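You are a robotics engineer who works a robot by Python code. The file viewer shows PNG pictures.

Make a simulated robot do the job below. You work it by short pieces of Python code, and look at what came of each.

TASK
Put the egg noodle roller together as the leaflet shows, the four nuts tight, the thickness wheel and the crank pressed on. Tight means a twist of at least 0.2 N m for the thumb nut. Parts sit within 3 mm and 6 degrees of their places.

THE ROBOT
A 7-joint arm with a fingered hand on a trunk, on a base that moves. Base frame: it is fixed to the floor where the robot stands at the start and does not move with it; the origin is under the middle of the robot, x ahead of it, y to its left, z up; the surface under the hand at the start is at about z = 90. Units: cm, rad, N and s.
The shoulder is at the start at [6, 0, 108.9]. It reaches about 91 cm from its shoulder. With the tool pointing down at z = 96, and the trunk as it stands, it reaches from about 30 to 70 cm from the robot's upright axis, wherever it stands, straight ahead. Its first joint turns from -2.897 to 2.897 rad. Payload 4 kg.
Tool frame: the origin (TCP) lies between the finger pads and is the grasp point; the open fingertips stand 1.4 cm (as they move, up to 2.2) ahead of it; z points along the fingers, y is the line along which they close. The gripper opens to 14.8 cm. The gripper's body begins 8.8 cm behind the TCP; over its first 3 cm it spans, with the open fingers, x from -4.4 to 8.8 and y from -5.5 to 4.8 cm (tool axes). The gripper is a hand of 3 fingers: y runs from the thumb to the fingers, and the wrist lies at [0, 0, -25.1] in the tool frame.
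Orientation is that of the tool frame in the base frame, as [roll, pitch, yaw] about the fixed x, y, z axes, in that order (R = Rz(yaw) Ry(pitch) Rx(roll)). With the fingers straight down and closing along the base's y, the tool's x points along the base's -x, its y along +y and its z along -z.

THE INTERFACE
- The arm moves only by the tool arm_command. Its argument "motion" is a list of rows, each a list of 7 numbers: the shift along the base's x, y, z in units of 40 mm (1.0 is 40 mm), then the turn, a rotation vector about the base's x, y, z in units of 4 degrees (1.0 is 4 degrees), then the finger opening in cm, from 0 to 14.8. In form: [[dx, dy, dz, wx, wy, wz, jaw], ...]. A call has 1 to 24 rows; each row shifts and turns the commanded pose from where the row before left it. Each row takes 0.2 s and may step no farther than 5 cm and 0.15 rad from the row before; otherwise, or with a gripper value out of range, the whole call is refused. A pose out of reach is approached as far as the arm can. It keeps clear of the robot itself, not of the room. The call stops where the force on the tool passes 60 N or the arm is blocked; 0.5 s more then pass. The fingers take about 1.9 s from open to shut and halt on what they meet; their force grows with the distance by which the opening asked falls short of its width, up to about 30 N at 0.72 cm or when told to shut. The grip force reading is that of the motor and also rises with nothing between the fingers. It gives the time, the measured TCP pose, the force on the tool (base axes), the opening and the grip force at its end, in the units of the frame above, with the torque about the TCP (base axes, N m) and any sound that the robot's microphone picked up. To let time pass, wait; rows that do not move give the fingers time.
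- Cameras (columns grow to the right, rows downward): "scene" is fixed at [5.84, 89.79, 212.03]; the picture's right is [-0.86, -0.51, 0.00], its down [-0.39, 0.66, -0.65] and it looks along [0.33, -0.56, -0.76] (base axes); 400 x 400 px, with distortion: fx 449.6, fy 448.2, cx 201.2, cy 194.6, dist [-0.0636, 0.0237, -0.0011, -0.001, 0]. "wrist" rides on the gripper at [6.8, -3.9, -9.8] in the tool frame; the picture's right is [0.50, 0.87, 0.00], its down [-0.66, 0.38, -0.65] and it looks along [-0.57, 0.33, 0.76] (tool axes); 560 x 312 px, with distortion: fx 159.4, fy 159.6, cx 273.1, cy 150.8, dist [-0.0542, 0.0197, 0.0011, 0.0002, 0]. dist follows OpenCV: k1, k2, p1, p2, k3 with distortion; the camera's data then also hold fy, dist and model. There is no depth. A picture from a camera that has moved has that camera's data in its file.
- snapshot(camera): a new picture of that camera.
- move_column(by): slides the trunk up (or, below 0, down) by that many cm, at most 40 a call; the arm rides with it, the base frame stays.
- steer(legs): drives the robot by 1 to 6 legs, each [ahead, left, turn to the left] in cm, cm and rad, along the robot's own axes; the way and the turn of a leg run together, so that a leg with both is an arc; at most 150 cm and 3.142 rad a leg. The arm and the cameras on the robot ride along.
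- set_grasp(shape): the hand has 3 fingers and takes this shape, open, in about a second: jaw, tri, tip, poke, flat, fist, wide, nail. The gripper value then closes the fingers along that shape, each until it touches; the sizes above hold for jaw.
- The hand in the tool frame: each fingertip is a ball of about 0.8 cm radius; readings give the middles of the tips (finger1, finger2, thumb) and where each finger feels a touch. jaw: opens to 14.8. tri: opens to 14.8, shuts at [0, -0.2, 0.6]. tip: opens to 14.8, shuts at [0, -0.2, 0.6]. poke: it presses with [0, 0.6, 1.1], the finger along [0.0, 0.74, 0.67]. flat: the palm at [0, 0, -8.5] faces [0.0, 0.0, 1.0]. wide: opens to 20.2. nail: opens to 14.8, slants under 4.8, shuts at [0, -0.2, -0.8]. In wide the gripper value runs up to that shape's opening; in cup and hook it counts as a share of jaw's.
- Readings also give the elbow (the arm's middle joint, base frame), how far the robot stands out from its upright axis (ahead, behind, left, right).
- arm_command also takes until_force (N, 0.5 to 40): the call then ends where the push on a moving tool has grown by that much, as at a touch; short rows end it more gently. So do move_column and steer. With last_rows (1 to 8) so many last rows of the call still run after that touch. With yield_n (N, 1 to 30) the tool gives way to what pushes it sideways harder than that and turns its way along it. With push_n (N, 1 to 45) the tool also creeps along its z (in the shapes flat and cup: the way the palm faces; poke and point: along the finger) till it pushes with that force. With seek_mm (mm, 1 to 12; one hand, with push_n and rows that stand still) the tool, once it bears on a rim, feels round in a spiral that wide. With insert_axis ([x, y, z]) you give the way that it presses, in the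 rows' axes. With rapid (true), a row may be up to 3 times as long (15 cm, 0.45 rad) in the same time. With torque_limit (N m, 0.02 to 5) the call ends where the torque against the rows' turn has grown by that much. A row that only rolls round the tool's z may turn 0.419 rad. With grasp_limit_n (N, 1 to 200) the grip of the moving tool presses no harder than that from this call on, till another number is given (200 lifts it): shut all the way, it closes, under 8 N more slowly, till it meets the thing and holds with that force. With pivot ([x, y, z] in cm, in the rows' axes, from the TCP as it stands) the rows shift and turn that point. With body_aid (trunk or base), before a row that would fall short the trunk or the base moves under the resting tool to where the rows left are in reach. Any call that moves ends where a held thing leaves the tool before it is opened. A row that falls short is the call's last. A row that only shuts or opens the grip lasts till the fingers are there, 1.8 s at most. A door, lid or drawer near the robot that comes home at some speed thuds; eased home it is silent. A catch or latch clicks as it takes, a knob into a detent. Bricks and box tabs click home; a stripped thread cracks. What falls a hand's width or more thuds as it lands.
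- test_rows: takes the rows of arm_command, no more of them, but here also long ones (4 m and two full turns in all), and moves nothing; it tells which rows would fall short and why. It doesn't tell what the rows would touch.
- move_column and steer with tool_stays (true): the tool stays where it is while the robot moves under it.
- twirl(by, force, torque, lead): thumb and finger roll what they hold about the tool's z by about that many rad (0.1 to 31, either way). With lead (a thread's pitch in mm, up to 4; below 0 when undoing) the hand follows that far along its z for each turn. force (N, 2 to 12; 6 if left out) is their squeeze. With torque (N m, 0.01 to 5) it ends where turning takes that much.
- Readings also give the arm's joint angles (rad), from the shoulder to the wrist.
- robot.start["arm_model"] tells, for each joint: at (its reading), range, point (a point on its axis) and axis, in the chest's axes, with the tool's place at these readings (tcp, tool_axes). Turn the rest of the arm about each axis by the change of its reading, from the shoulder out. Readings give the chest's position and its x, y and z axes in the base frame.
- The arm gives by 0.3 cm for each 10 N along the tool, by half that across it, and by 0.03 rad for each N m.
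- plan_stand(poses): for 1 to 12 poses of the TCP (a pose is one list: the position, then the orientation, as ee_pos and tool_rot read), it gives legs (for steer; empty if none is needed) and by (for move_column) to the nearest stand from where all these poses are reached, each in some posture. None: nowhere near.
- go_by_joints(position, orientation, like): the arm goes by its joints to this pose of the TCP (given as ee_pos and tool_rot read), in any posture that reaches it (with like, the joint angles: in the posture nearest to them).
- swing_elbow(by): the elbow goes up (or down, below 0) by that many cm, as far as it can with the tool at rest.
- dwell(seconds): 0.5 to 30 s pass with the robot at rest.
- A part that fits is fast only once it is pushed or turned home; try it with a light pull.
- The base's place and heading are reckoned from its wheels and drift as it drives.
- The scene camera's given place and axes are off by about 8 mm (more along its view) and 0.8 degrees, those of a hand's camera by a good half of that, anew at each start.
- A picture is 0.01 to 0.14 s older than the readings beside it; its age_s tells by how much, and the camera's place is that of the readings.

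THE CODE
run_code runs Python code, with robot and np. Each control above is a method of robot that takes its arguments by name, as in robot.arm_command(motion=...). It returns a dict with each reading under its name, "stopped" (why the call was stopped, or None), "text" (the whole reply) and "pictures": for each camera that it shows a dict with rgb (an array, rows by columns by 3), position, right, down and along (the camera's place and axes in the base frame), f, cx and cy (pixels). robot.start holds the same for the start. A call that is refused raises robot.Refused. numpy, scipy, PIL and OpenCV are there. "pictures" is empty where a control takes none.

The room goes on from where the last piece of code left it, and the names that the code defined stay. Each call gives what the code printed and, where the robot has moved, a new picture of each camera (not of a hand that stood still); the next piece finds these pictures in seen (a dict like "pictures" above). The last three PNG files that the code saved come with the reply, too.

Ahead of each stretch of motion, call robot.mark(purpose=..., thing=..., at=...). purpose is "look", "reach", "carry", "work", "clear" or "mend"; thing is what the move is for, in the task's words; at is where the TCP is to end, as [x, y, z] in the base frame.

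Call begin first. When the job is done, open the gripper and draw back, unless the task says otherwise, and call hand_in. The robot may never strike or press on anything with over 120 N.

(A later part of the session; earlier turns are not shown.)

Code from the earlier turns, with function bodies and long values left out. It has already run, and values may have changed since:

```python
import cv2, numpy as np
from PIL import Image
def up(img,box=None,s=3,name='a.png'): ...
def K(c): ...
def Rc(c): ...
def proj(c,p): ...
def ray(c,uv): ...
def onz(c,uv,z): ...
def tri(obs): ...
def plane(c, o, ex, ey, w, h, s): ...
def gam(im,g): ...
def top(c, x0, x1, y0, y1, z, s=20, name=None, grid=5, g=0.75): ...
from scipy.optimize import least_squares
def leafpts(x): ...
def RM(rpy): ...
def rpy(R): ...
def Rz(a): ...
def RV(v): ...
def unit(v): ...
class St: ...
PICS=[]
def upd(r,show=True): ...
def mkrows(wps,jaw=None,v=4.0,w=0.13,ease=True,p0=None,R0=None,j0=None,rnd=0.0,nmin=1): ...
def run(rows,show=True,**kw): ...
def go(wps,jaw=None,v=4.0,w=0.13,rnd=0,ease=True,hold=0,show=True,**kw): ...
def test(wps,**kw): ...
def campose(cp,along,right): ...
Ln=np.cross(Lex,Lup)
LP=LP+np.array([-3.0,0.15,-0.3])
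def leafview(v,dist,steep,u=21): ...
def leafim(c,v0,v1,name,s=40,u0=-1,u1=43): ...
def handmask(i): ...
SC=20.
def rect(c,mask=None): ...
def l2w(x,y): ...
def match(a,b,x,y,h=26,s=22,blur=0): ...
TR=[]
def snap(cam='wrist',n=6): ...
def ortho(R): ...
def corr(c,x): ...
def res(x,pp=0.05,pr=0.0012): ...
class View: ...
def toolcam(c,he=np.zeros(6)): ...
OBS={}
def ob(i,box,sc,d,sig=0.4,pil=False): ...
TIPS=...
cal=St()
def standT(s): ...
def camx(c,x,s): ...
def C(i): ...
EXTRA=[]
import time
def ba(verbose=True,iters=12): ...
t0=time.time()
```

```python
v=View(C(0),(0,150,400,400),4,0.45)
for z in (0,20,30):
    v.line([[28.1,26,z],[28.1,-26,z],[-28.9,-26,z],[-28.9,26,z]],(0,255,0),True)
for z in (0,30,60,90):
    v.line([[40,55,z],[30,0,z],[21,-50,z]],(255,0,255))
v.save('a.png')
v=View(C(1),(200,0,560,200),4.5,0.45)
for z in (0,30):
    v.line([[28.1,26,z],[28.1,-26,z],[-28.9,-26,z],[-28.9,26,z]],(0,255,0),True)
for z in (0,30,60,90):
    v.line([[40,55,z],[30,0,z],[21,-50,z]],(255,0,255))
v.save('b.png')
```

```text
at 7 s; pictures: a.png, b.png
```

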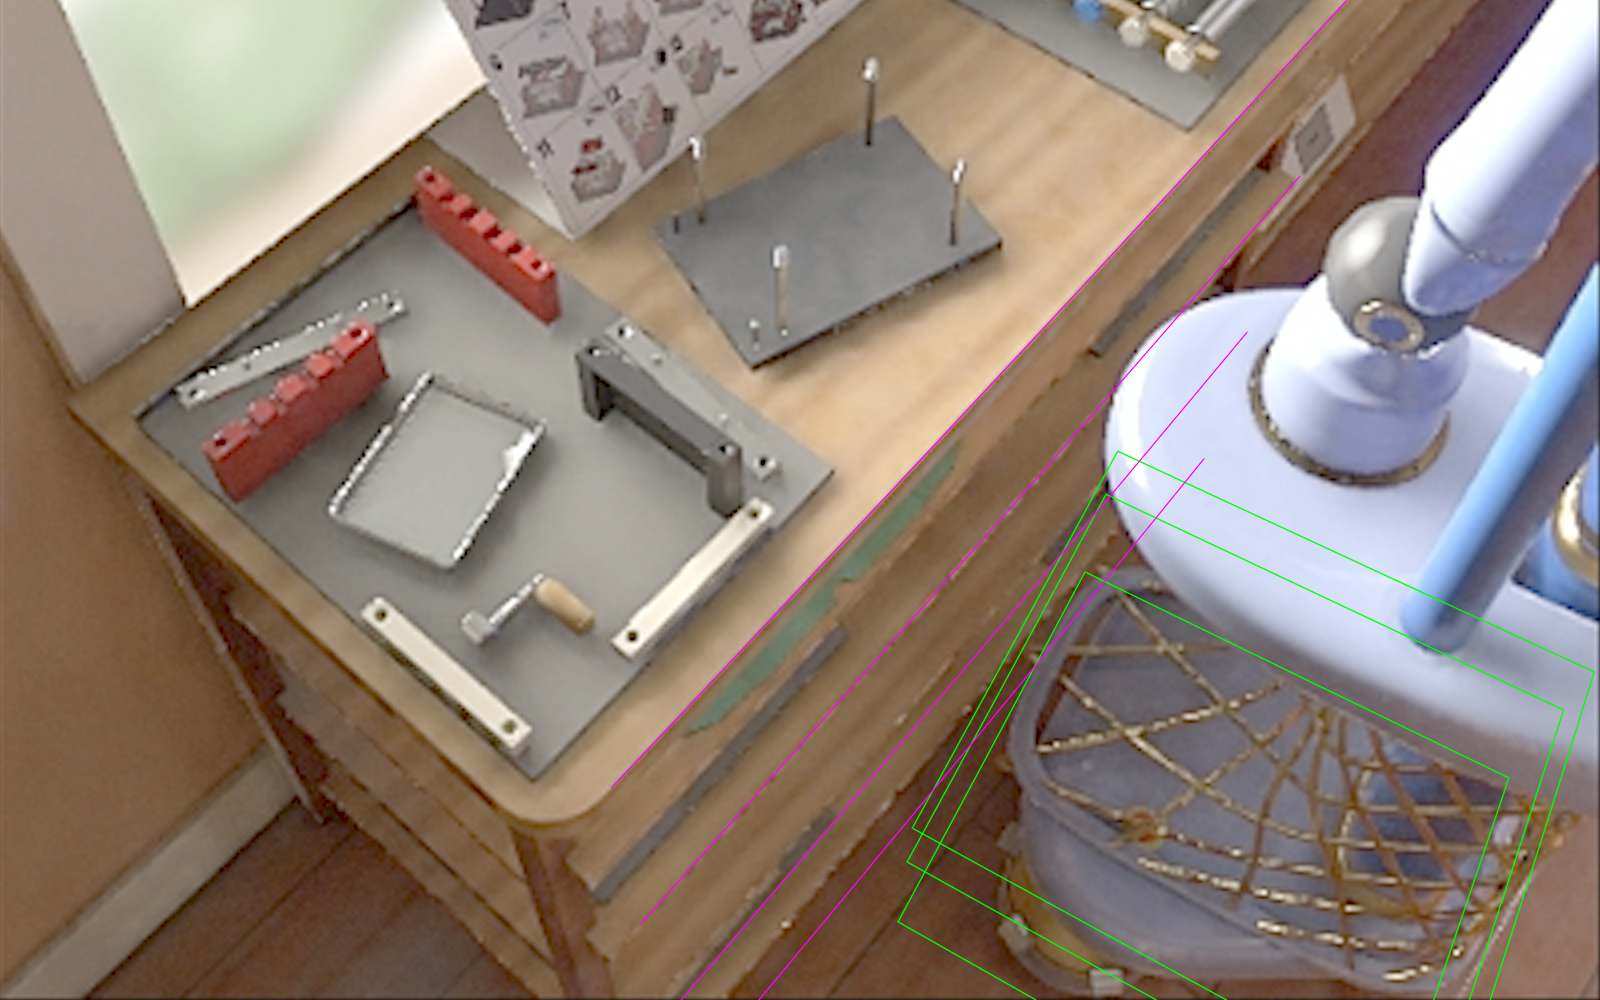

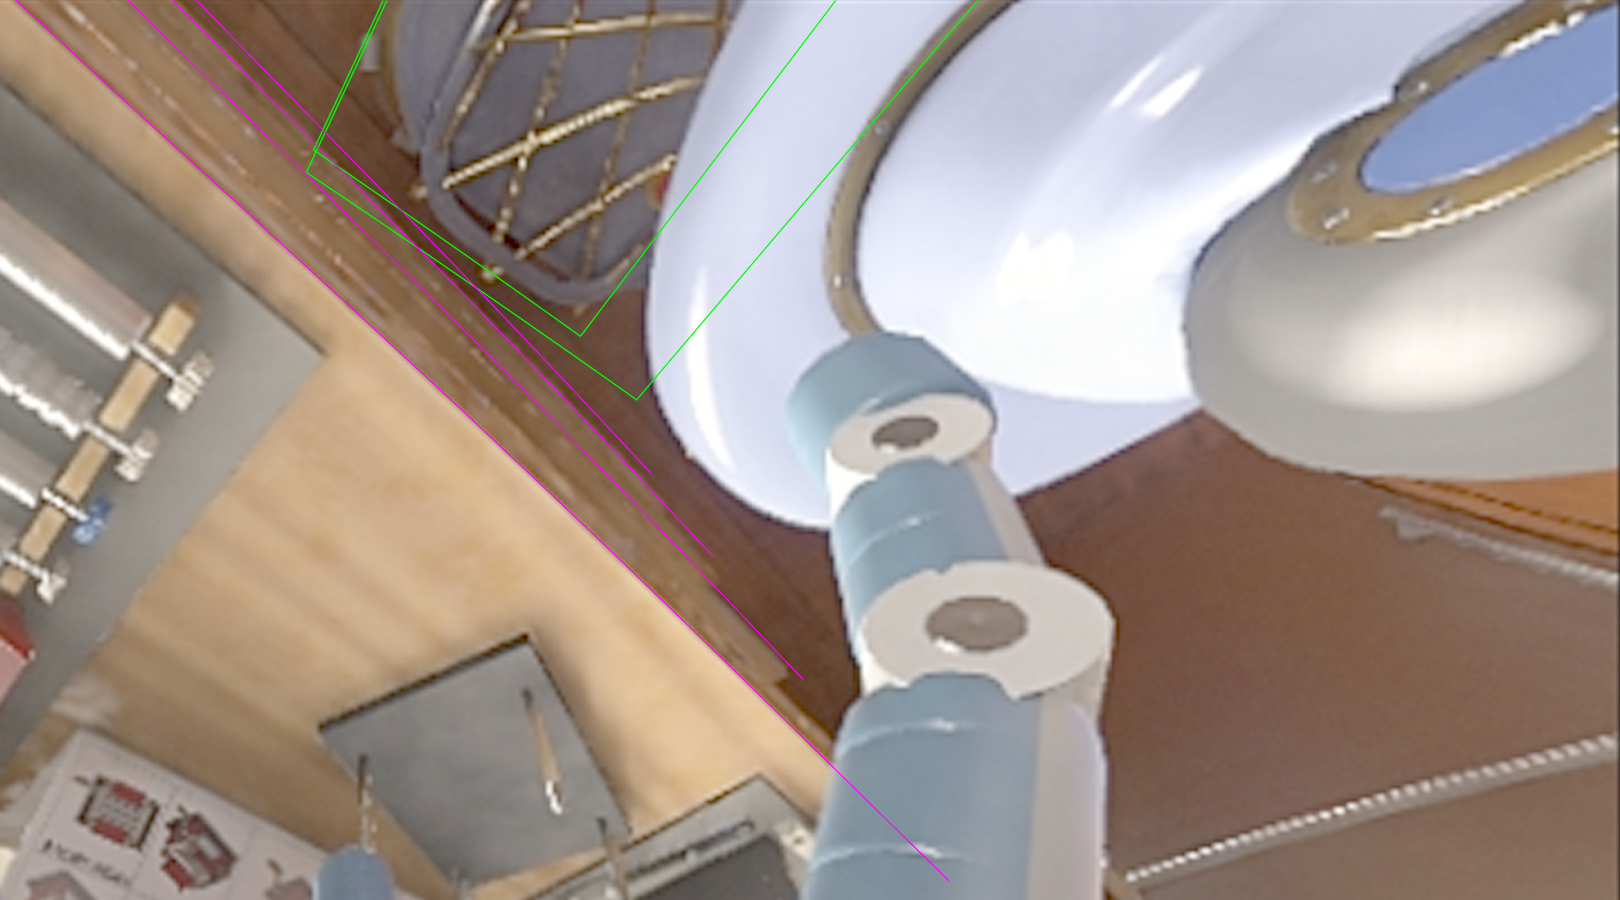

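```python
print(onz(C(1),[(450,195),(560,165),(560,275),(505,115),(560,128)],0),ray(C(1),[(450,195),(560,165),(560,275),(505,115),(560,128)]))
a=top(C(1),-60,100,-40,160,0,6,None,20,0.55); b=top(C(0),-60,100,-40,160,0,6,None,20,0.55)
Image.fromarray(a).save('a.png');Image.fromarray(b).save('b.png')
for z,l in ((97.3,[(767,257),(579,105),(450,375),(213,567)]),):
    print(onz(C(0),np.array([25,180])+(np.array(l)+.5)/7-.5,z))
```

```text
[[ 60.11186708 292.88471858   0.        ]
 [-26.4511402  311.66522861   0.        ]
 [108.97937987 919.47256994   0.        ]
 [-26.07797665 186.02785015   0.        ]
 [-40.62698178 240.09445649   0.        ]] [[ 0.12044984  0.9208012  -0.37096764]
 [-0.12219174  0.92760603 -0.35301024]
 [ 0.09455341  0.98640248 -0.13442392]
 [-0.17485198  0.84257795 -0.50940081]
 [-0.19434209  0.88351247 -0.42618877]]
[[67.00579502 24.34720008 97.3       ]
 [80.05999615 21.37760052 97.3       ]
 [75.34500869 36.89869199 97.3       ]
 [77.71520736 49.90688273 97.3       ]]
at 7 s; pictures: a.png, b.png
```

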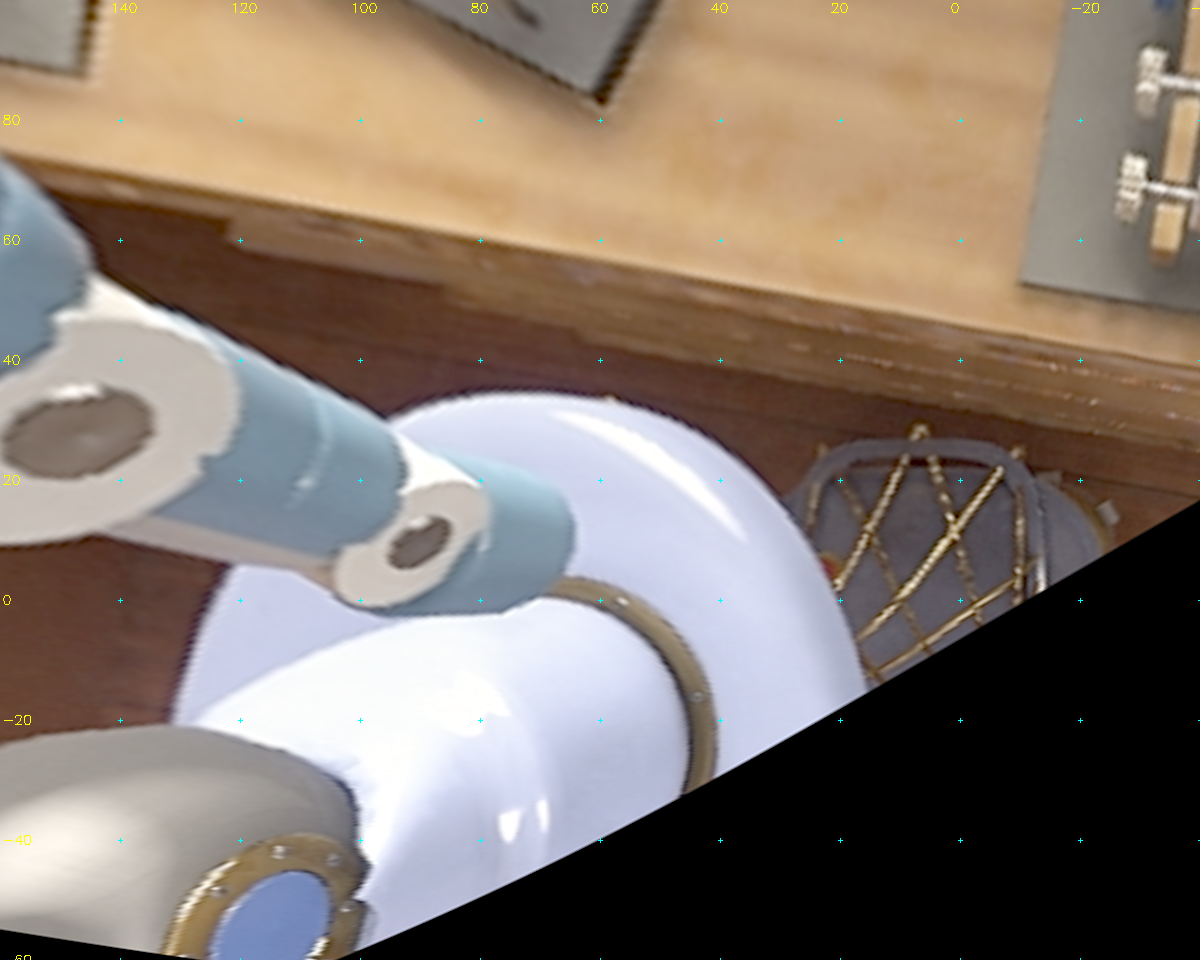

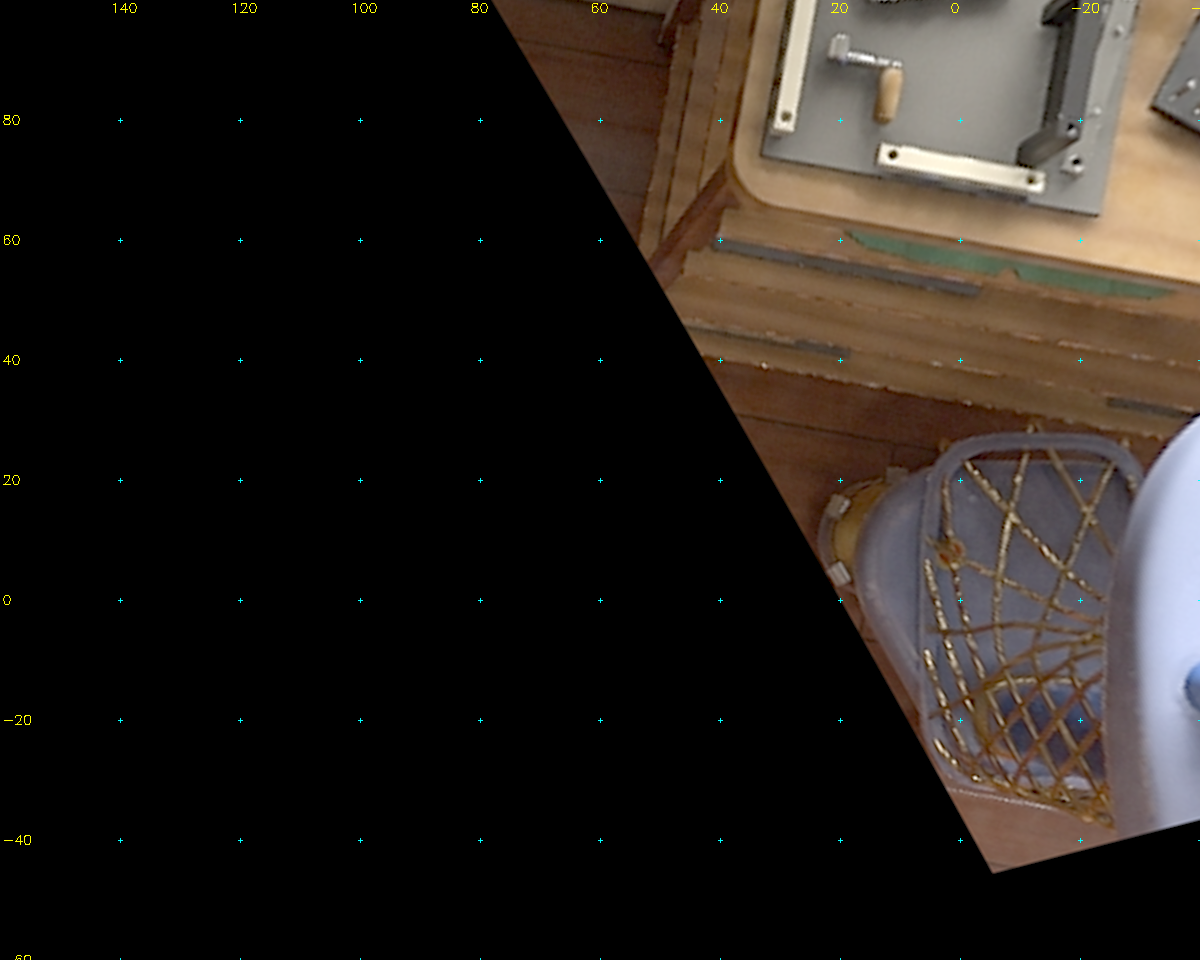

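```python
def onplane(c,uv,p0,n):
    d=ray(c,uv); n=np.array(n,float); t=((np.array(p0)-c['position'])@n)/(d@n); r=c['position']+d*t[:,None]
    return r[0] if len(r)==1 else r
def TC(i): return toolcam(PICS[i] if not isinstance(i,dict) else i,cal.he)
for i,l in ((1,[(169,94.5),(161.5,136.5),(134,139),(185,139)]),(2,[(254.5,131),(211.5,142),(190,147),(228,146)])):
    print(i,PICS[i]['tips'][2],onplane(TC(i),l,[1.1,0,0],[1,0,0]).round(2))
e1=np.array([.866,.5,0]); n1=np.array([.5,-.866,0])
for i,l in ((1,[(401,96),(417,138.5),(392,138),(447,139)]),(2,[(314.7,125.7),(354.3,146),(336,150),(374.5,146)])):
    q=onplane(TC(i),l,1.05*n1,n1); print(i,PICS[i]['tips'][0],np.c_[q@e1,q[:,2]].round(2))
q=onplane(TC(2),[(157,248),(222,250),(165,275)],[1.1,0,0],[1,0,0]); print(q)
View(PICS[6],(130,100,450,312),5,0.55).ticks().save('a.png')
```

```text
1 [-0.05, -8.24, 0.51] [[ 1.1  -7.58 -1.88]
 [ 1.1  -6.47 -4.78]
 [ 1.1  -7.11 -5.37]
 [ 1.1  -5.69 -4.44]]
2 [0.0, -1.82, 0.58] [[ 1.1  -2.7  -1.63]
 [ 1.1  -4.67 -3.99]
 [ 1.1  -5.35 -4.77]
 [ 1.1  -3.9  -3.81]]
1 [7.12, 4.19, 0.63] [[ 7.53 -1.81]
 [ 6.48 -4.8 ]
 [ 5.81 -4.32]
 [ 7.15 -5.26]]
2 [1.19, 0.75, 0.55] [[ 2.91 -1.1 ]
 [ 4.33 -3.98]
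 [ 3.5  -3.79]
 [ 5.05 -4.41]]
[[ 1.1        -4.7650471  -8.45930969]
 [ 1.1        -3.09034751 -8.2211266 ]
 [ 1.1        -4.33000099 -8.97135337]]
at 7 s; pictures: a.png
```

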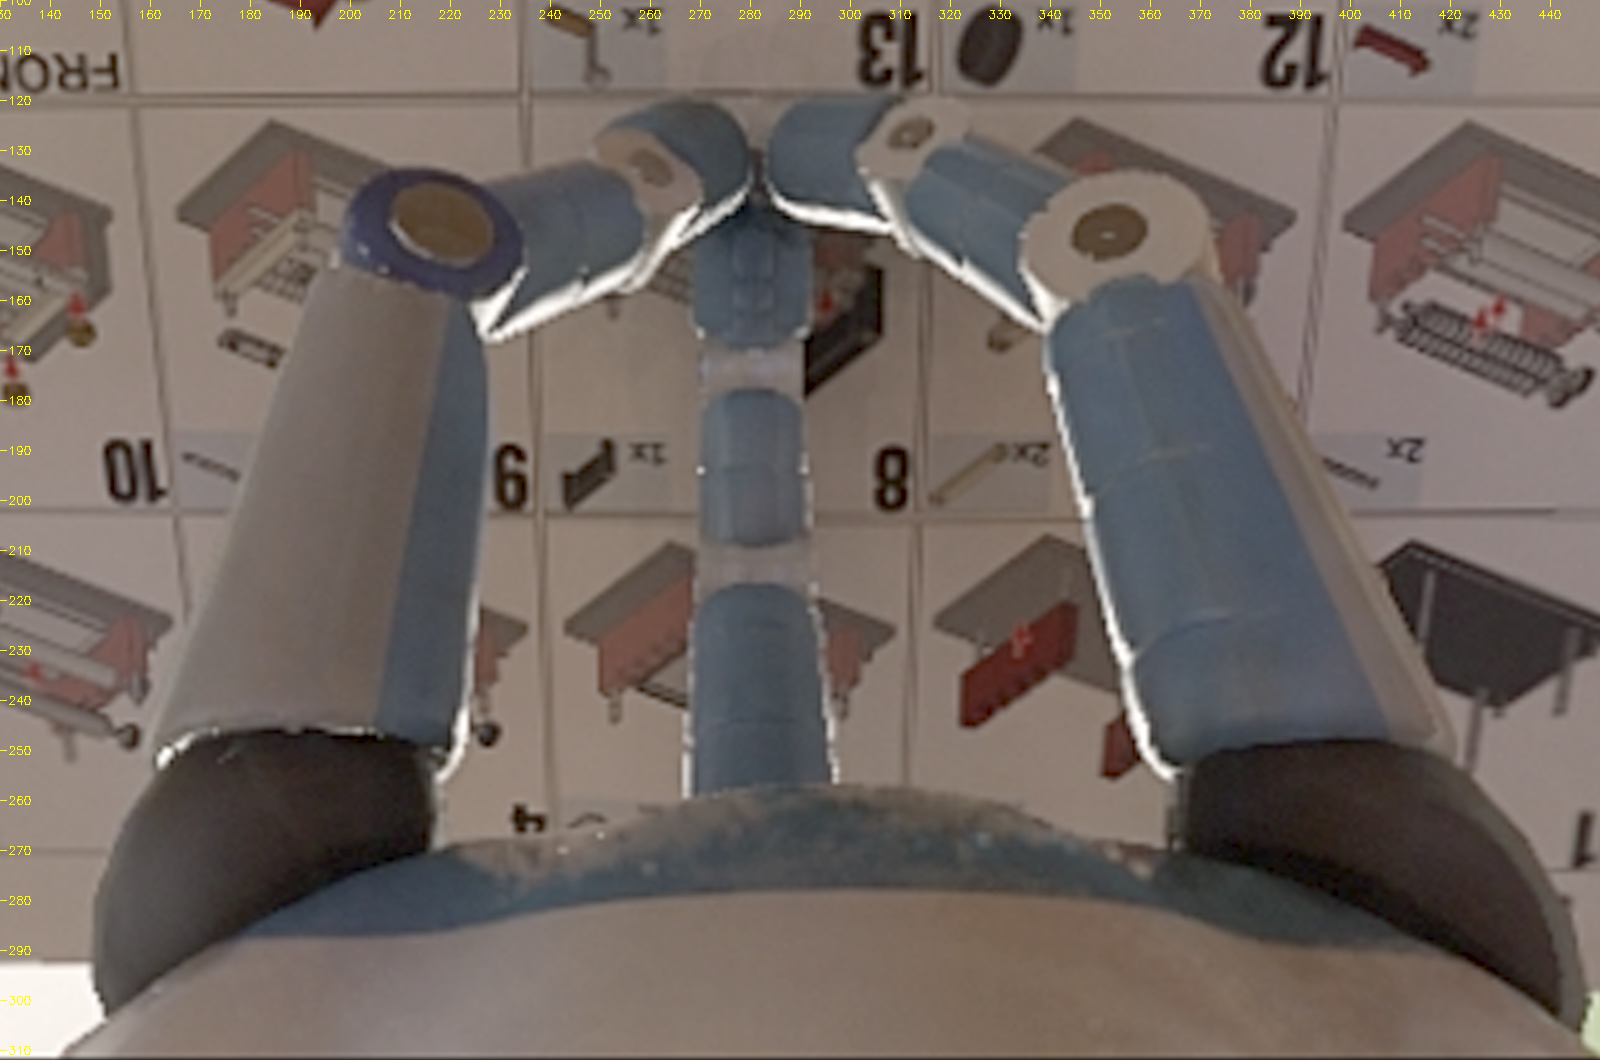

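```python
def DOWN(yaw): return RM([np.pi,0,yaw])
robot.mark(purpose='reach',thing='side plate',at=[68.9,26.8,110.0])
go([((61.5,-8.4,110.5),DOWN(2.92),4.6)])
c=snap()
r=upd(robot.steer(legs=[[7.2,35.2,0]]))
print(r['robot x, y, heading'])
cal.cur=1; cal.stand[1]=np.zeros(3)
c=snap(); c['stand']=1; s=snap('scene'); PICS[-3]['stand']=0; s['stand']=0
View(PICS[-3],None,3,0.7).save('a.png'); View(c,None,3,0.7).save('b.png')
```

```text
t 9.0 pos [61.48, -8.43, 110.5] rot [-3.139, 0.0, 2.922] F [-0.8, 0.8, -0.3] T [0.01, -0.01, 0.06] w 4.75 g 0.1 stop None
   | joints allow a turn about the tool's z of: [4.887, -1.396]
pic 7 wrist
t 11.4 pos [68.9, 26.53, 110.62] rot [-3.14, 0.001, 2.928] F [0.3, -1.4, -0.6] T [0.05, 0.0, 0.02] w 4.74 g 0.0 stop None
[7.37, 34.68, 0.004]
pic 8 wrist
pic 9 scene
at 11 s; pictures: scene, wrist, a.png, b.png
```

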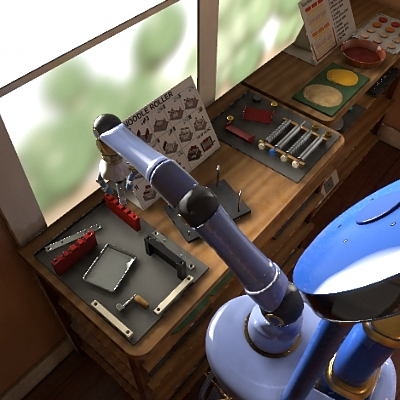

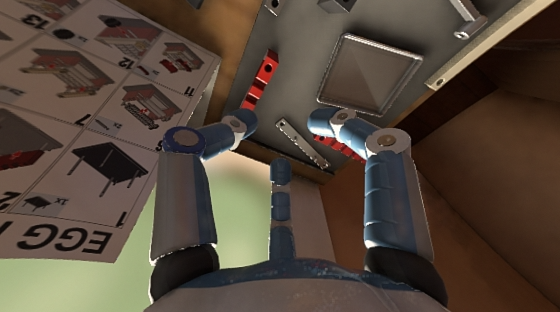

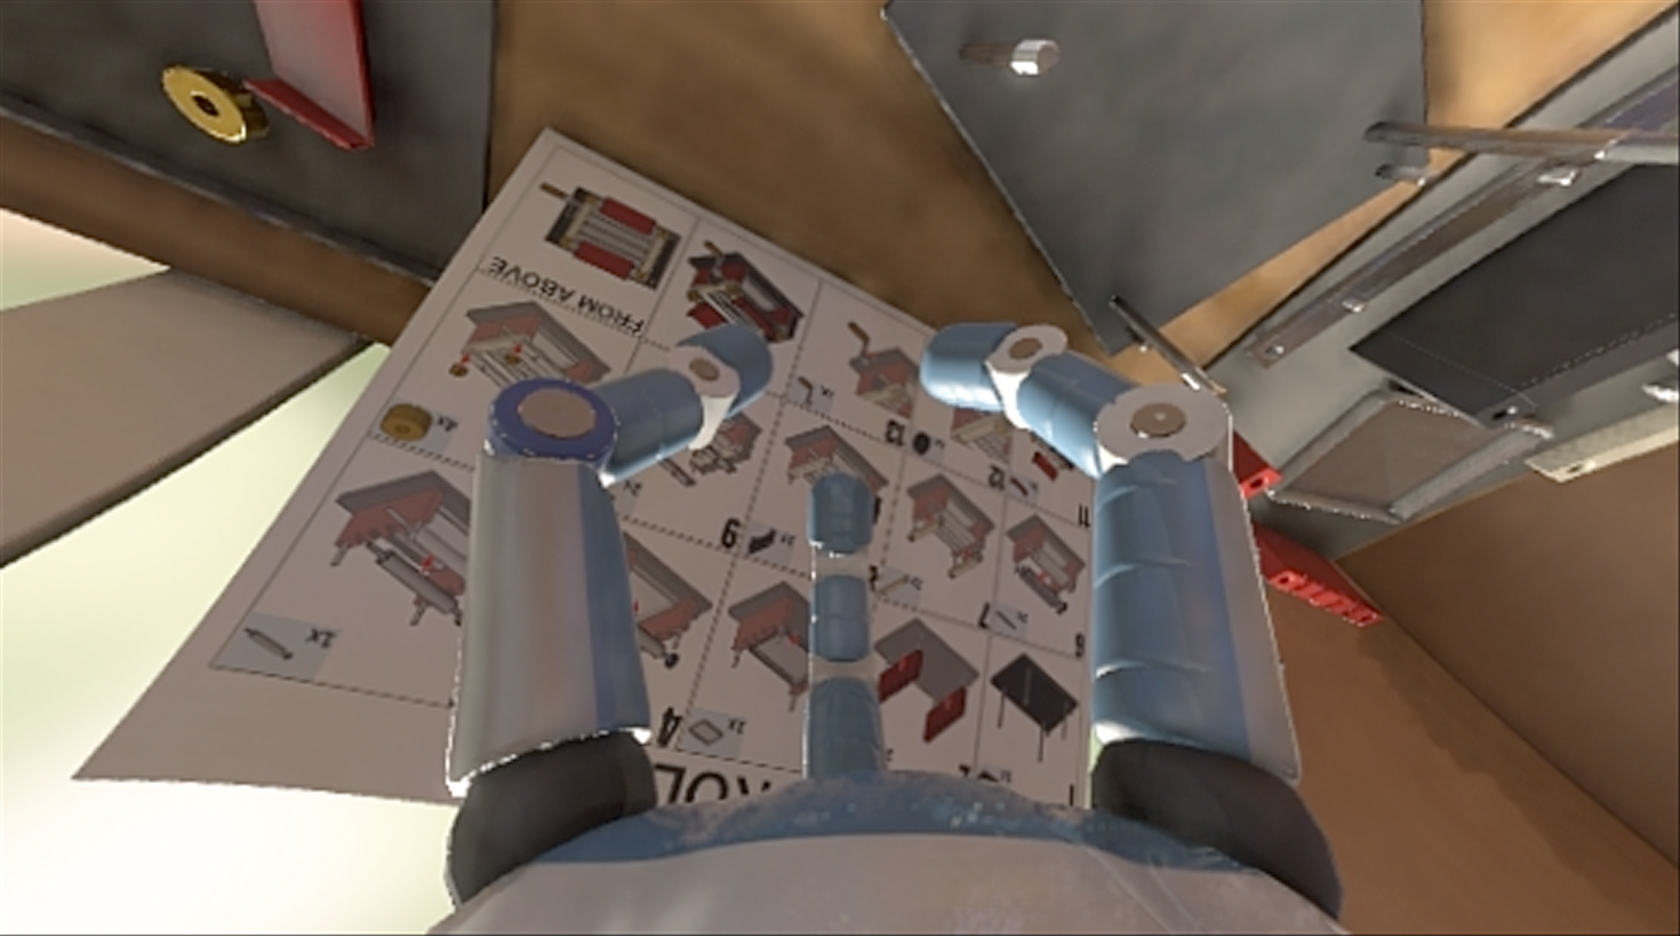

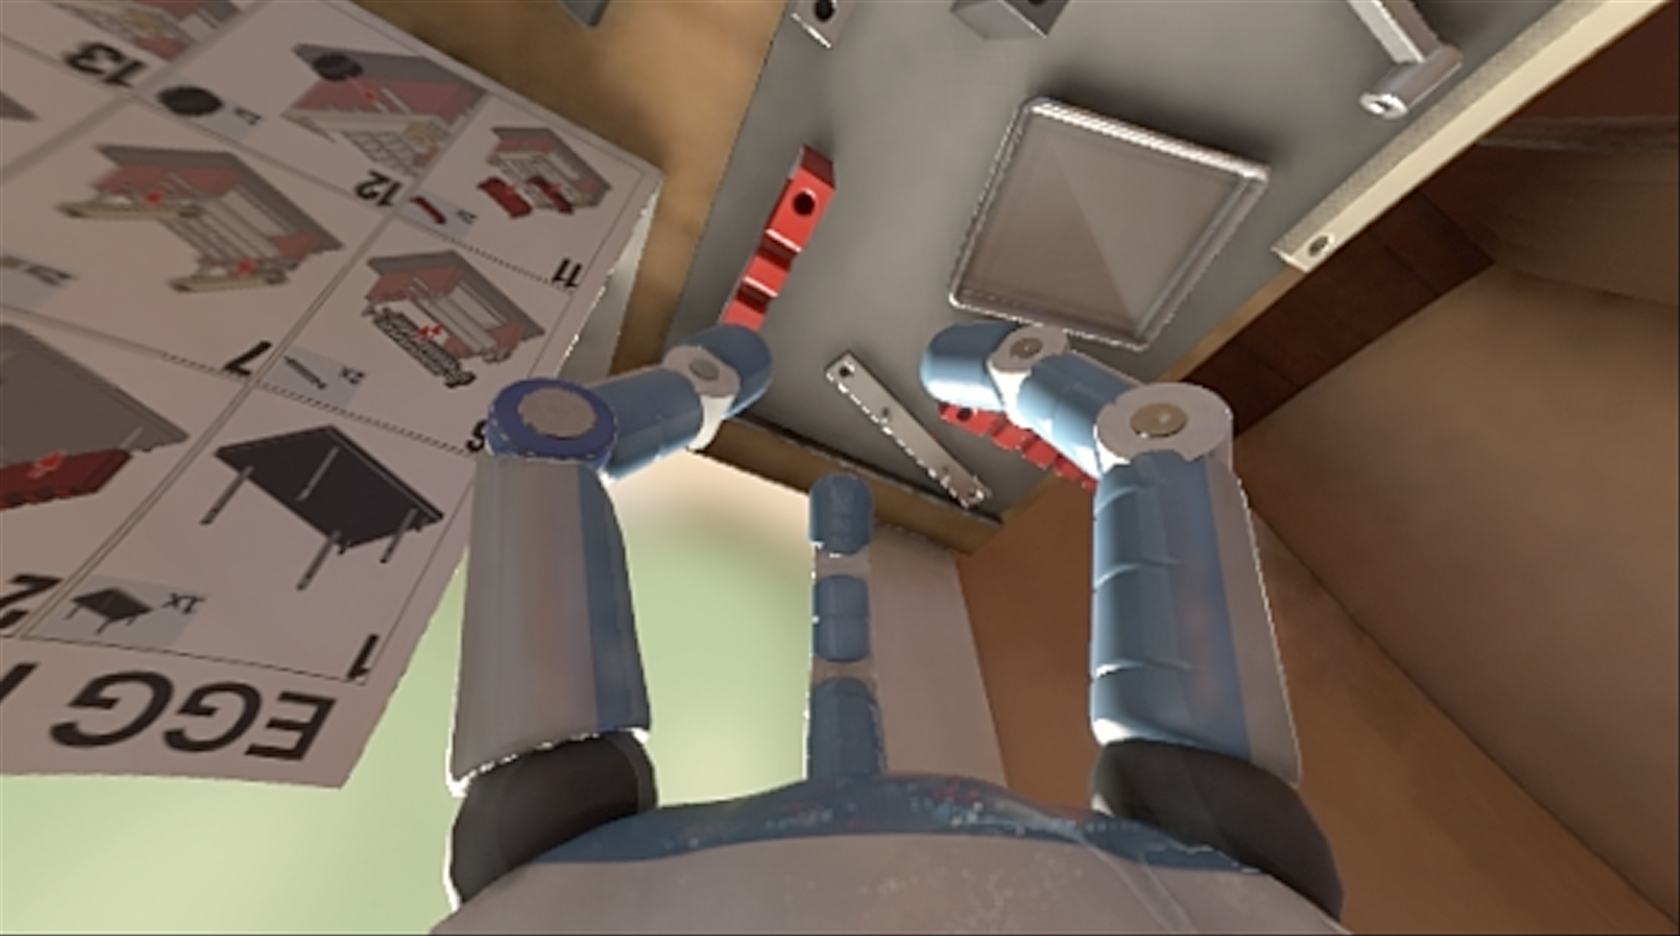

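```python
LX=np.array([cal.X['L%d'%n] for n in range(len(TR))]); Lc=LX.mean(0); _,sv,vt=np.linalg.svd(LX-Lc); LN=vt[2]*np.sign(vt[2]@Ln); print(sv/np.sqrt(len(LX)),LN)
LE=unit(np.cross([0,0,1],LN)); LU=np.cross(LN,LE); LO=LP[0]-((LP[0]-Lc)@LN)*LN-LE+LU; print(LE,LU)
def fingerpts(tips):
    out=[]
    for t in tips:
        t=np.array(t); r=np.hypot(t[0],t[1]); e=np.array([t[0]/r,t[1]/r,0]); z=np.array([0,0,1.])
        kn=np.interp(r,[.8,1.6,3.2,8.2,11],[4.2,4.5,5.2,6.5,7.3]); kz=np.interp(r,[1.6,8.2],[-4,-4.8]); dj=np.interp(r,[.8,1.6,8.2,11],[2.3,2.8,7.55,9.5])
        out.append(np.array([3.7*e-9.3*z,kn*e+kz*z,dj*e+(t[2]-2.1)*z,t]))
    return out
def hmask(c,grow=1.25):
    tc=TC(c); m=np.zeros((312,560),np.uint8)
    for f in fingerpts(c['tips']):
        for a,b in zip(f[:-1],f[1:]):
            for p in np.linspace(a,b,8):
                n=unit(p-tc['position']); e=unit(np.cross(n,[.3,.5,.81])); t=np.linspace(0,6.28,16)[:,None]
                cv2.fillConvexPoly(m,proj(tc,p+grow*(np.cos(t)*e+np.sin(t)*np.cross(n,e))).astype(np.int32),1)
    cv2.fillPoly(m,[np.array([(140,312),(150,260),(280,252),(420,250),(452,312)])],1)
    return m
def rect2(c,mask):
    g=cv2.cvtColor(plane(c,LO,LE,-LU,44,32,SC),cv2.COLOR_RGB2GRAY).astype(np.float32)
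    cc=dict(c); ok=np.full(c['rgb'].shape[:2],255,np.uint8); ok[:2]=0;ok[-2:]=0;ok[:,:2]=0;ok[:,-2:]=0; ok[mask>0]=0
    cc['rgb']=ok; return g,plane(cc,LO,LE,-LU,44,32,SC)>250
LREF={i:rect2(C(i),handmask(i)) for i in (4,5,6)}
LPT=[]
for n,(p,o) in enumerate(TR):
    a=list(o)[0]; q=onplane(C(a),o[a],LO,LN); LPT.append((a,(q-LO)@LE*SC,-(q-LO)@LU*SC))
def leaftrack(i,s=30,thr=0.88):
    c=C(i); gb,vb=rect2(c,hmask(PICS[i])); gb=cv2.GaussianBlur(gb,(0,0),1); h=26; cnt=0; ds=[]
    for n,(a,x,y) in enumerate(LPT):
        w=lambda x,y:LO+x/SC*LE-y/SC*LU
        u=proj(c,[w(x,y),w(x+1,y),w(x,y+1)])
        if not(3<u[0,0]<557 and 3<u[0,1]<309): continue
        sv=np.linalg.svd((u[1:]-u[0]))[1]
        if sv[1]<0.13: continue
        xi,yi=int(round(x)),int(round(y))
        if xi-h-s<0 or yi-h-s<0 or xi+h+s>=gb.shape[1] or yi+h+s>=gb.shape[0]: continue
        A=cv2.GaussianBlur(LREF[a][0],(0,0),max(1,0.5/np.sqrt(sv[0]*sv[1])))[yi-h:yi+h+1,xi-h:xi+h+1]
        m=cv2.matchTemplate(gb[yi-h-s:yi+h+s+1,xi-h-s:xi+h+s+1],A,cv2.TM_CCOEFF_NORMED); j,k=np.unravel_index(m.argmax(),m.shape)
        if m.max()<thr or k in(0,2*s) or j in(0,2*s): continue
        if not vb[yi+j-s-h:yi+j-s+h+1,xi+k-s-h:xi+k-s+h+1].all(): continue
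        dx=k-s+.5*(m[j,k-1]-m[j,k+1])/(m[j,k-1]-2*m[j,k]+m[j,k+1]); dy=j-s+.5*(m[j-1,k]-m[j+1,k])/(m[j-1,k]-2*m[j,k]+m[j+1,k])
        OBS['L%d'%n][i]=(proj(c,w(x+dx,y+dy)),0.2); cnt+=1; ds.append((dx/SC,dy/SC))
    print('leaf',i,cnt,np.round(np.median(ds,0),2) if ds else None)
leaftrack(7); leaftrack(8); ba(False)
View(C(8),(225,0,345,180),7,0.7).ticks().save('a.png')
View(C(7),(285,0,560,170),6,0.7).ticks().save('b.png')
View(C(8),(305,0,505,130),8,0.7).ticks().save('c.png')
```

```text
[11.54967479  7.22062483  0.04280107] [-0.85368087  0.15318084  0.49775959]
[-0.17661499 -0.98428001  0.        ] [ 0.48993481 -0.0879118   0.86731505]
leaf 7 34 [-0.1   0.29]
leaf 8 17 [-0.14  0.  ]
he [-0.6095  0.0557 -0.1257 -0.0052 -0.0071 -0.0069] sd [0.0396 0.0483 0.0545 0.0013 0.0013 0.0012]
sc [0.3312 0.5992 0.0798 0.0005 0.0135 0.001 ] chi 68.2 746 prior 27.3 tips [ 2.4  1.3 -1.3  0.4 -0.4 -0.7 -0.   0.1 -0.4  1.8  0.3 -1.3]
{1: array([-0.28  , -0.0517,  0.0021])}
at 11 s; pictures: a.png, b.png, c.png
```

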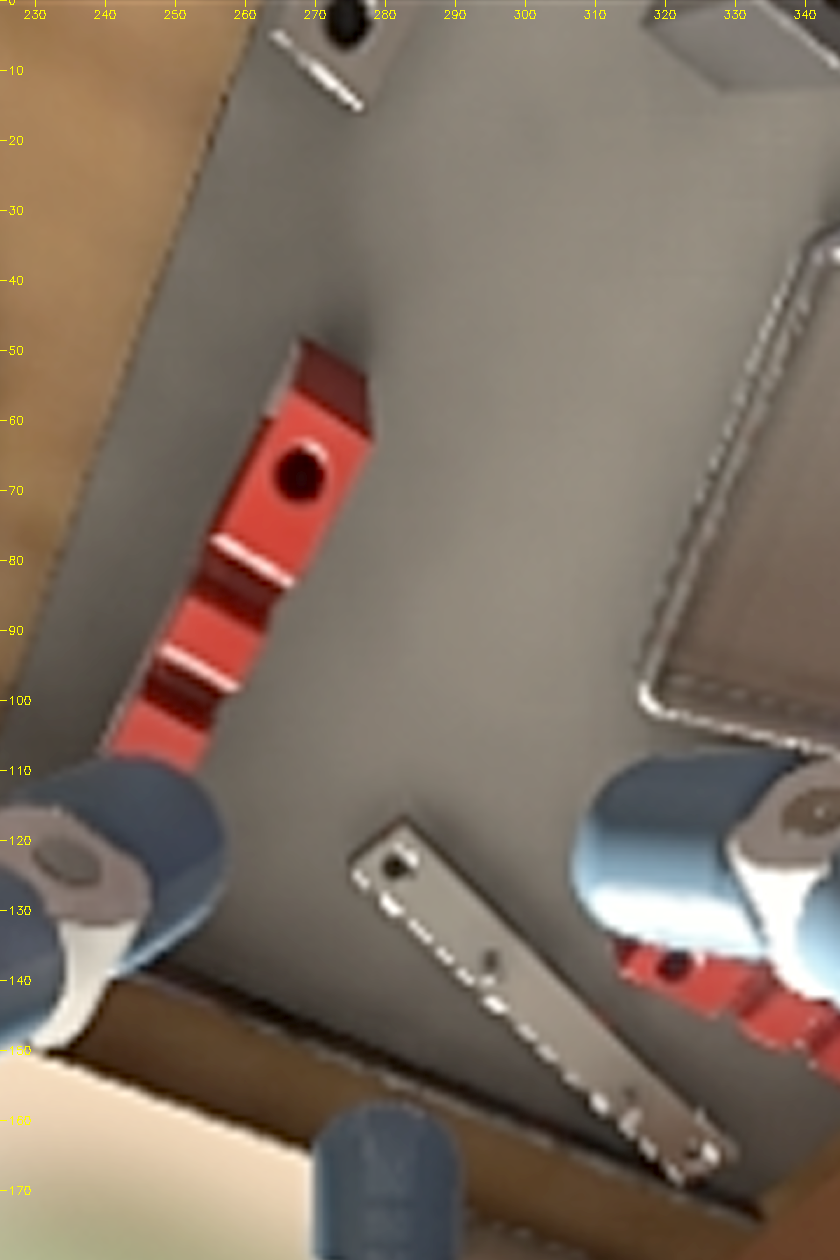

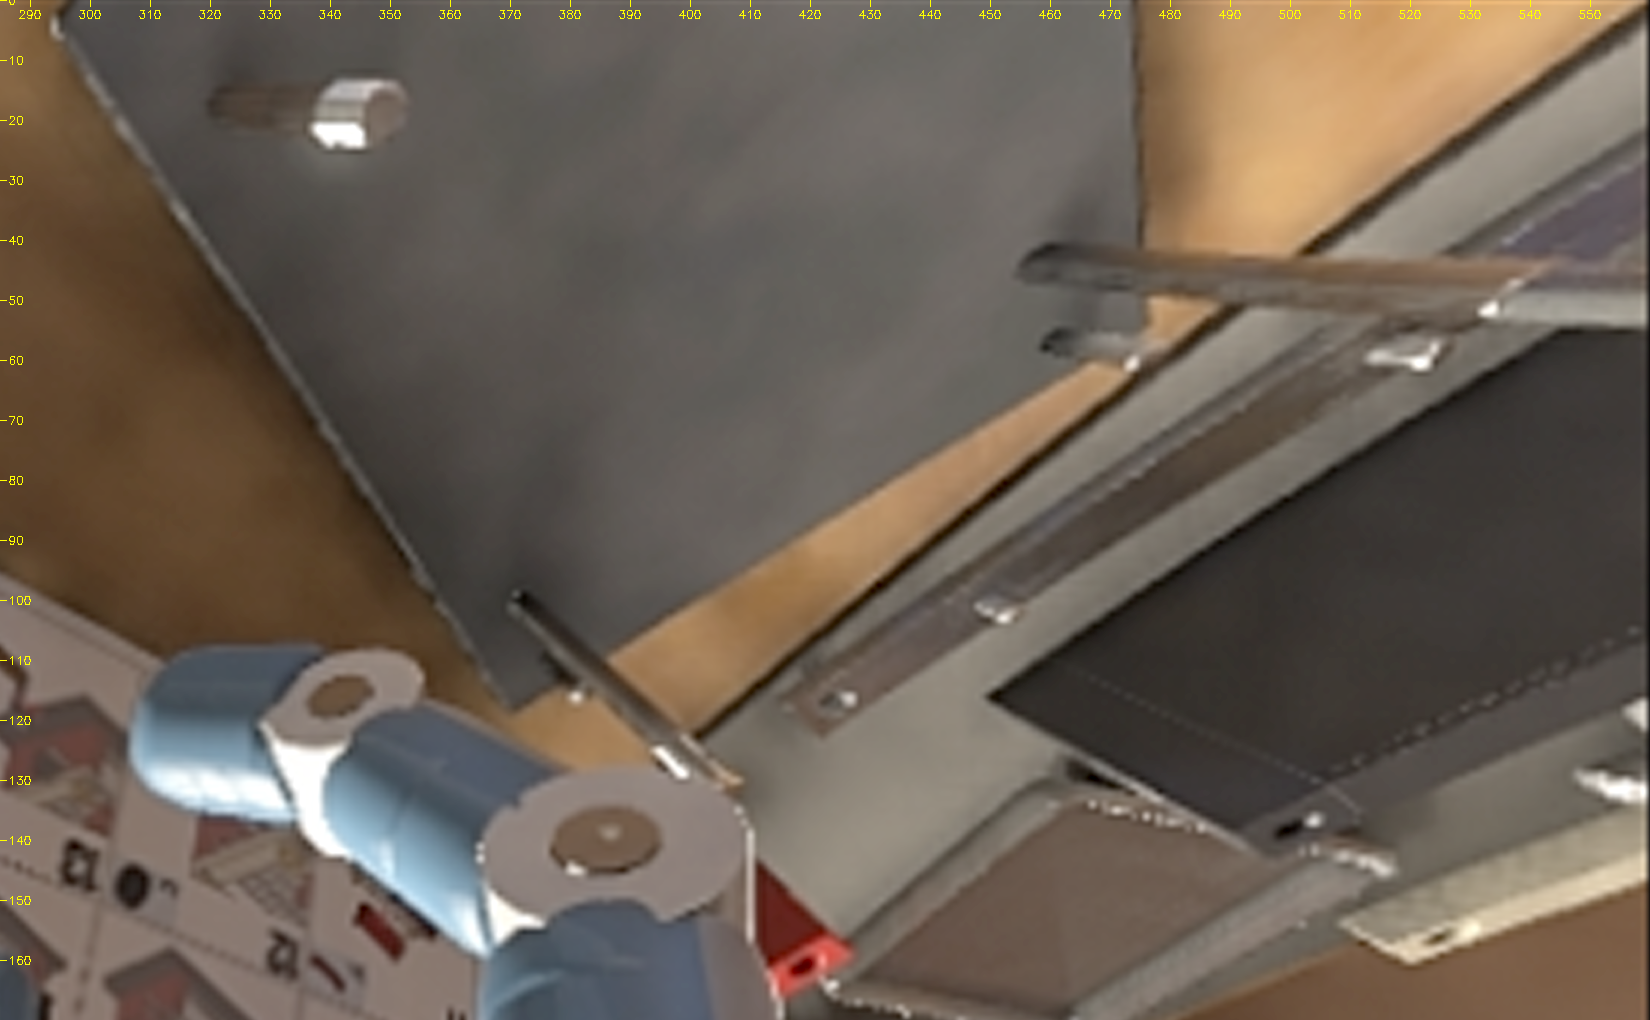

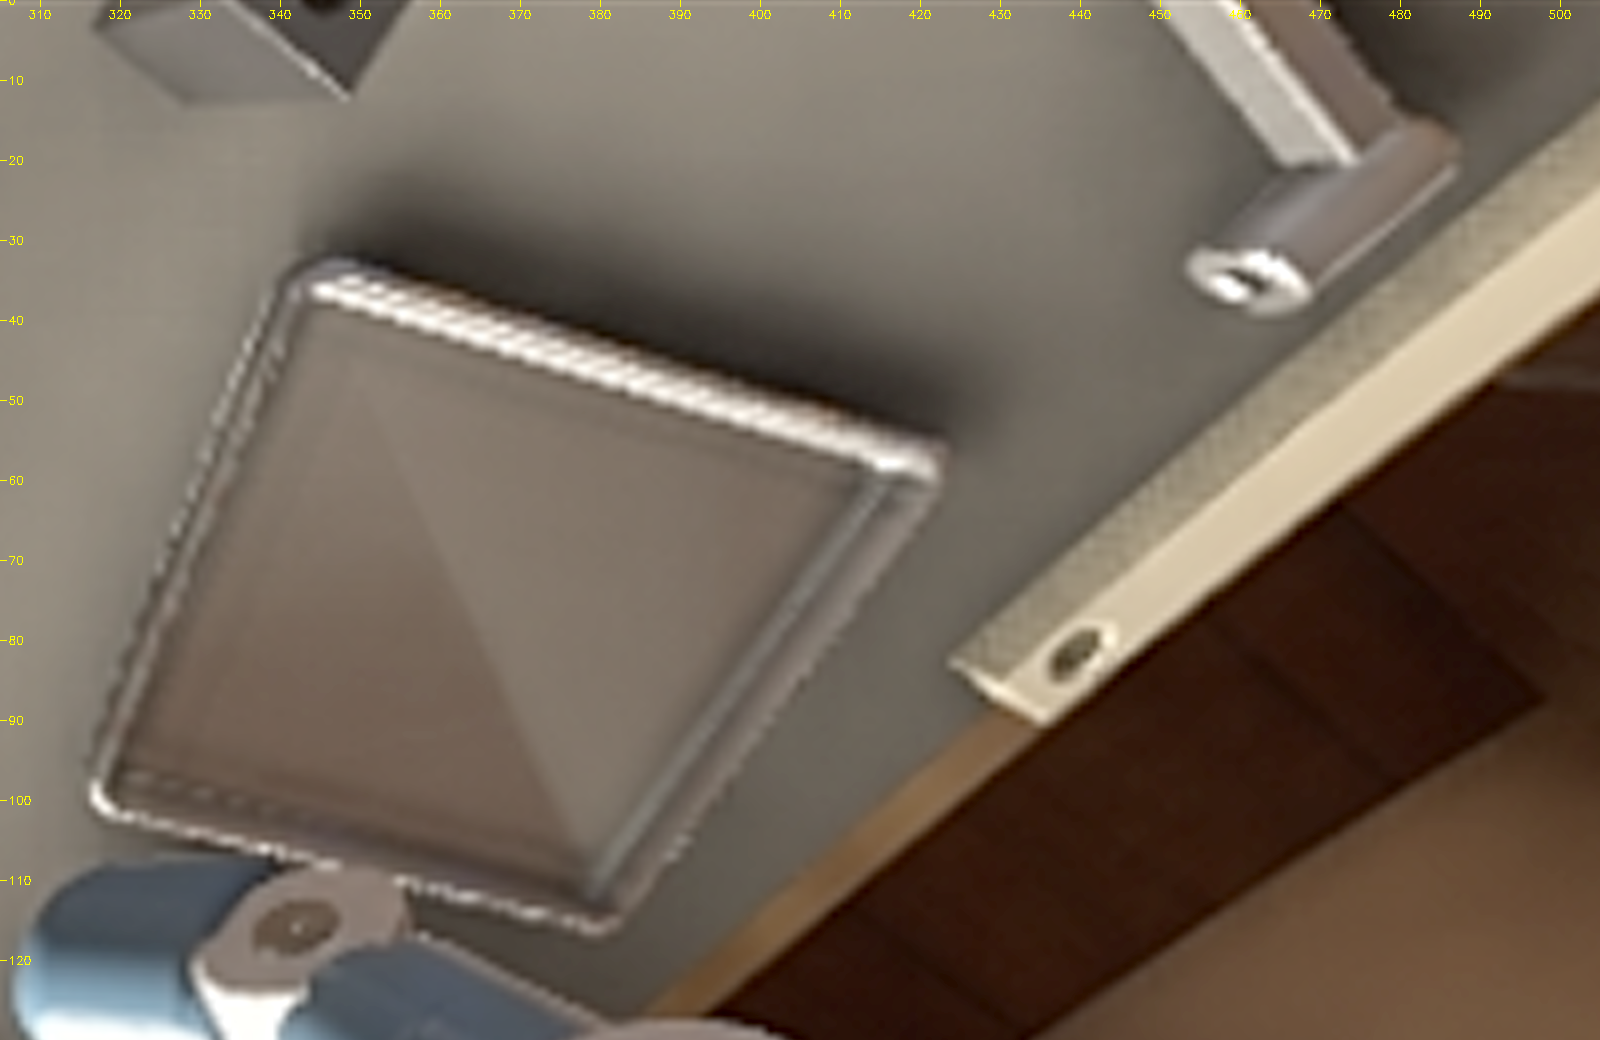

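```python
ob(8,(225,0),7,dict(sAf=(300,472),sBr=(678,964),t1r=(398,864),t1l=(698,1151),mLbl=(762,1218),sA_tl=(295,392),sA_tr=(374,436),sA_bl=(303,338),sA_br=(366,373),t2b=(348,22)),0.4)
ob(7,(285,0),6,dict(BR_t=(382,113),BR_b=(228,105),FL_b=(1045,262),BL_b=(521,601),cBL=(511,713),cBR=(58,34),sAf=(806,964),cap1b=(1444,936),t2b=(834,701),pFL_b=(1058,344),gb=(1298,826)),0.5)
ob(8,(305,0),8,dict(cap1b=(1079,653)),0.4)
ob(0,(25,180),7,dict(sBr=(450,375),t1r=(512,327),t1l=(166,481),t2b=(918,373),gb=(868,407)),pil=True)
ob(2,(300,0),6,dict(gb=(1098,694),t2b=(766,565)),0.6)
ob(0,(150,155),12,dict(pFL_b=(469,982)))
EXTRA[:]=[((n+'_t',n+'_b'),lambda a,b:(a-b)[:2]/0.02) for n in('FR','FL','BR','BL')]
EXTRA+=[(('FR_t','FL_t','BR_t','BL_t'),lambda a,b,c,d:np.r_[(a+d-b-c)/0.01,(a[2]-b[2])/.02,(a[2]-c[2])/.02,(unit(b-a)@(c-a))/.01]),(('FR_b','FL_b','BR_b','BL_b','cFR','cFL','cBR','cBL','pFL_b'),lambda *p:np.array([q[2]-p[0][2] for q in p[1:]])/.03)]
ba()
top(C(8),62,78,19,29,cal.X['sAf'][2],60,'a.png',1)
```

```text
he [-0.5985  0.0504 -0.1059 -0.0058 -0.0077 -0.007 ] sd [0.0385 0.0479 0.0523 0.0012 0.0012 0.0011]
sc [0.397  0.9418 0.2032 0.0028 0.0128 0.0021] chi 109.5 820 prior 29.6 tips [ 2.3  1.3 -1.1  0.3 -0.4 -0.7 -0.1  0.  -0.4  1.8  0.2 -1.3]
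{1: array([-0.2869,  0.012 , -0.0008])}
cBR [52.24 -9.24 91.49] [0.08 0.07 0.1 ] 2:-0.4,0.5 1:-0.5,0.7 0:-0.4,-0.0 7:0.4,-0.7
BR_b [52.31 -5.04 91.51] [0.07 0.06 0.1 ] 2:-0.2,0.2 1:0.4,-0.6 0:0.2,0.2 7:-0.7,0.1
BR_t [ 52.31  -5.04 102.03] [0.06 0.06 0.09] 2:0.7,0.1 0:0.2,0.2 7:-0.4,0.2
BL_b [60.42 10.01 91.5 ] [0.08 0.08 0.1 ] 2:-0.2,-0.2 0:0.2,0.6 7:-0.0,0.5
BL_t [ 60.42  10.01 102.03] [0.08 0.08 0.09] 2:0.5,0.3 1:0.6,-0.3 0:0.4,0.2
cBL [63.81 12.47 91.49] [0.11 0.11 0.1 ] 2:0.1,0.2 0:0.1,-0.6 7:0.3,0.1
FL_b [48.72 16.32 91.51] [0.08 0.08 0.1 ] 2:-0.5,-0.1 1:0.1,-0.5 0:-0.5,-0.5 7:-0.4,-0.3
FL_t [ 48.73  16.31 102.03] [0.08 0.08 0.09] 2:0.1,0.3 1:0.5,-0.1 0:0.1,0.1
sAf [66.76 24.28 97.27] [0.1  0.09 0.11] 2:0.0,-0.1 1:-1.0,0.1 0:-0.0,-0.0 8:0.1,-0.1 7:0.0,0.1
cap1b [60.71 53.3  92.23] [0.13 0.15 0.13] 2:0.9,-0.2 0:0.2,-0.0 7:-0.2,0.3 8:-0.1,0.2
mLbl [88.46 49.47 91.49] [0.18 0.15 0.16] 2:-0.4,0.3 1:0.2,0.4 0:0.2,0.4 8:-0.1,0.1
cFR [37.38 -1.46 91.49] [0.13 0.14 0.1 ] 1:0.1,0.5 0:0.3,-0.1
FR_b [40.63  1.25 91.5 ] [0.08 0.08 0.09] 1:0.1,-0.9 0:-0.3,0.4
FR_t [ 40.62   1.25 102.03] [0.07 0.08 0.09] 1:0.6,0.1 0:0.3,0.2
cFL [49.01 20.49 91.5 ] [0.14 0.15 0.1 ] 1:0.1,0.0 0:-0.0,-0.1
mLfr [38.78 25.03 90.11] [0.14 0.16 0.2 ] 1:0.1,-0.1 0:-0.1,-0.1
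cap2r [41.67 32.42 92.23] [0.15 0.16 0.2 ] 1:0.1,-0.1 0:-0.0,-0.0
mRfl [ 28.46 -22.23  90.44] [0.15 0.16 0.3 ] 0:0.1,0.1 1:-0.1,0.2
nut1 [ 65.9  -40.67  91.75] [0.48 0.58 0.7 ] 0:-0.0,-0.0 2:0.0,-0.0
nut2 [ 53.99 -58.18  91.9 ] [0.36 0.39 0.45] 0:0.0,0.0 1:-0.0,0.0
wheel [ 61.9  -57.87  92.05] [0.37 0.36 0.41] 0:-0.0,-0.0 1:0.0,-0.0
nut3 [ 33.75 -53.92  91.33] [0.27 0.46 0.62] 0:0.1,0.2 1:-0.2,0.2
sBr [74.98 36.86 97.29] [0.15 0.12 0.18] 8:-0.0,0.1 0:0.1,0.1
t1r [77.86 30.38 91.29] [0.18 0.11 0.25] 8:-0.0,0.2 0:0.2,0.2
t1l [86.1  45.32 91.24] [0.19 0.14 0.2 ] 8:-0.1,0.1 0:0.1,0.1
t2b [59.96 23.01 91.37] [0.1  0.09 0.13] 8:0.2,-0.5 7:-0.1,0.6 0:-0.4,0.1 2:-1.3,0.1
pFL_b [49.88 18.7  91.49] [0.1  0.12 0.1 ] 7:0.2,-0.1 0:-0.4,-0.6
gb [57.45 29.71 98.79] [0.1  0.14 0.11] 7:0.3,-0.3 0:-0.3,-0.0 2:-0.5,-0.0
at 11 s; pictures: a.png
```

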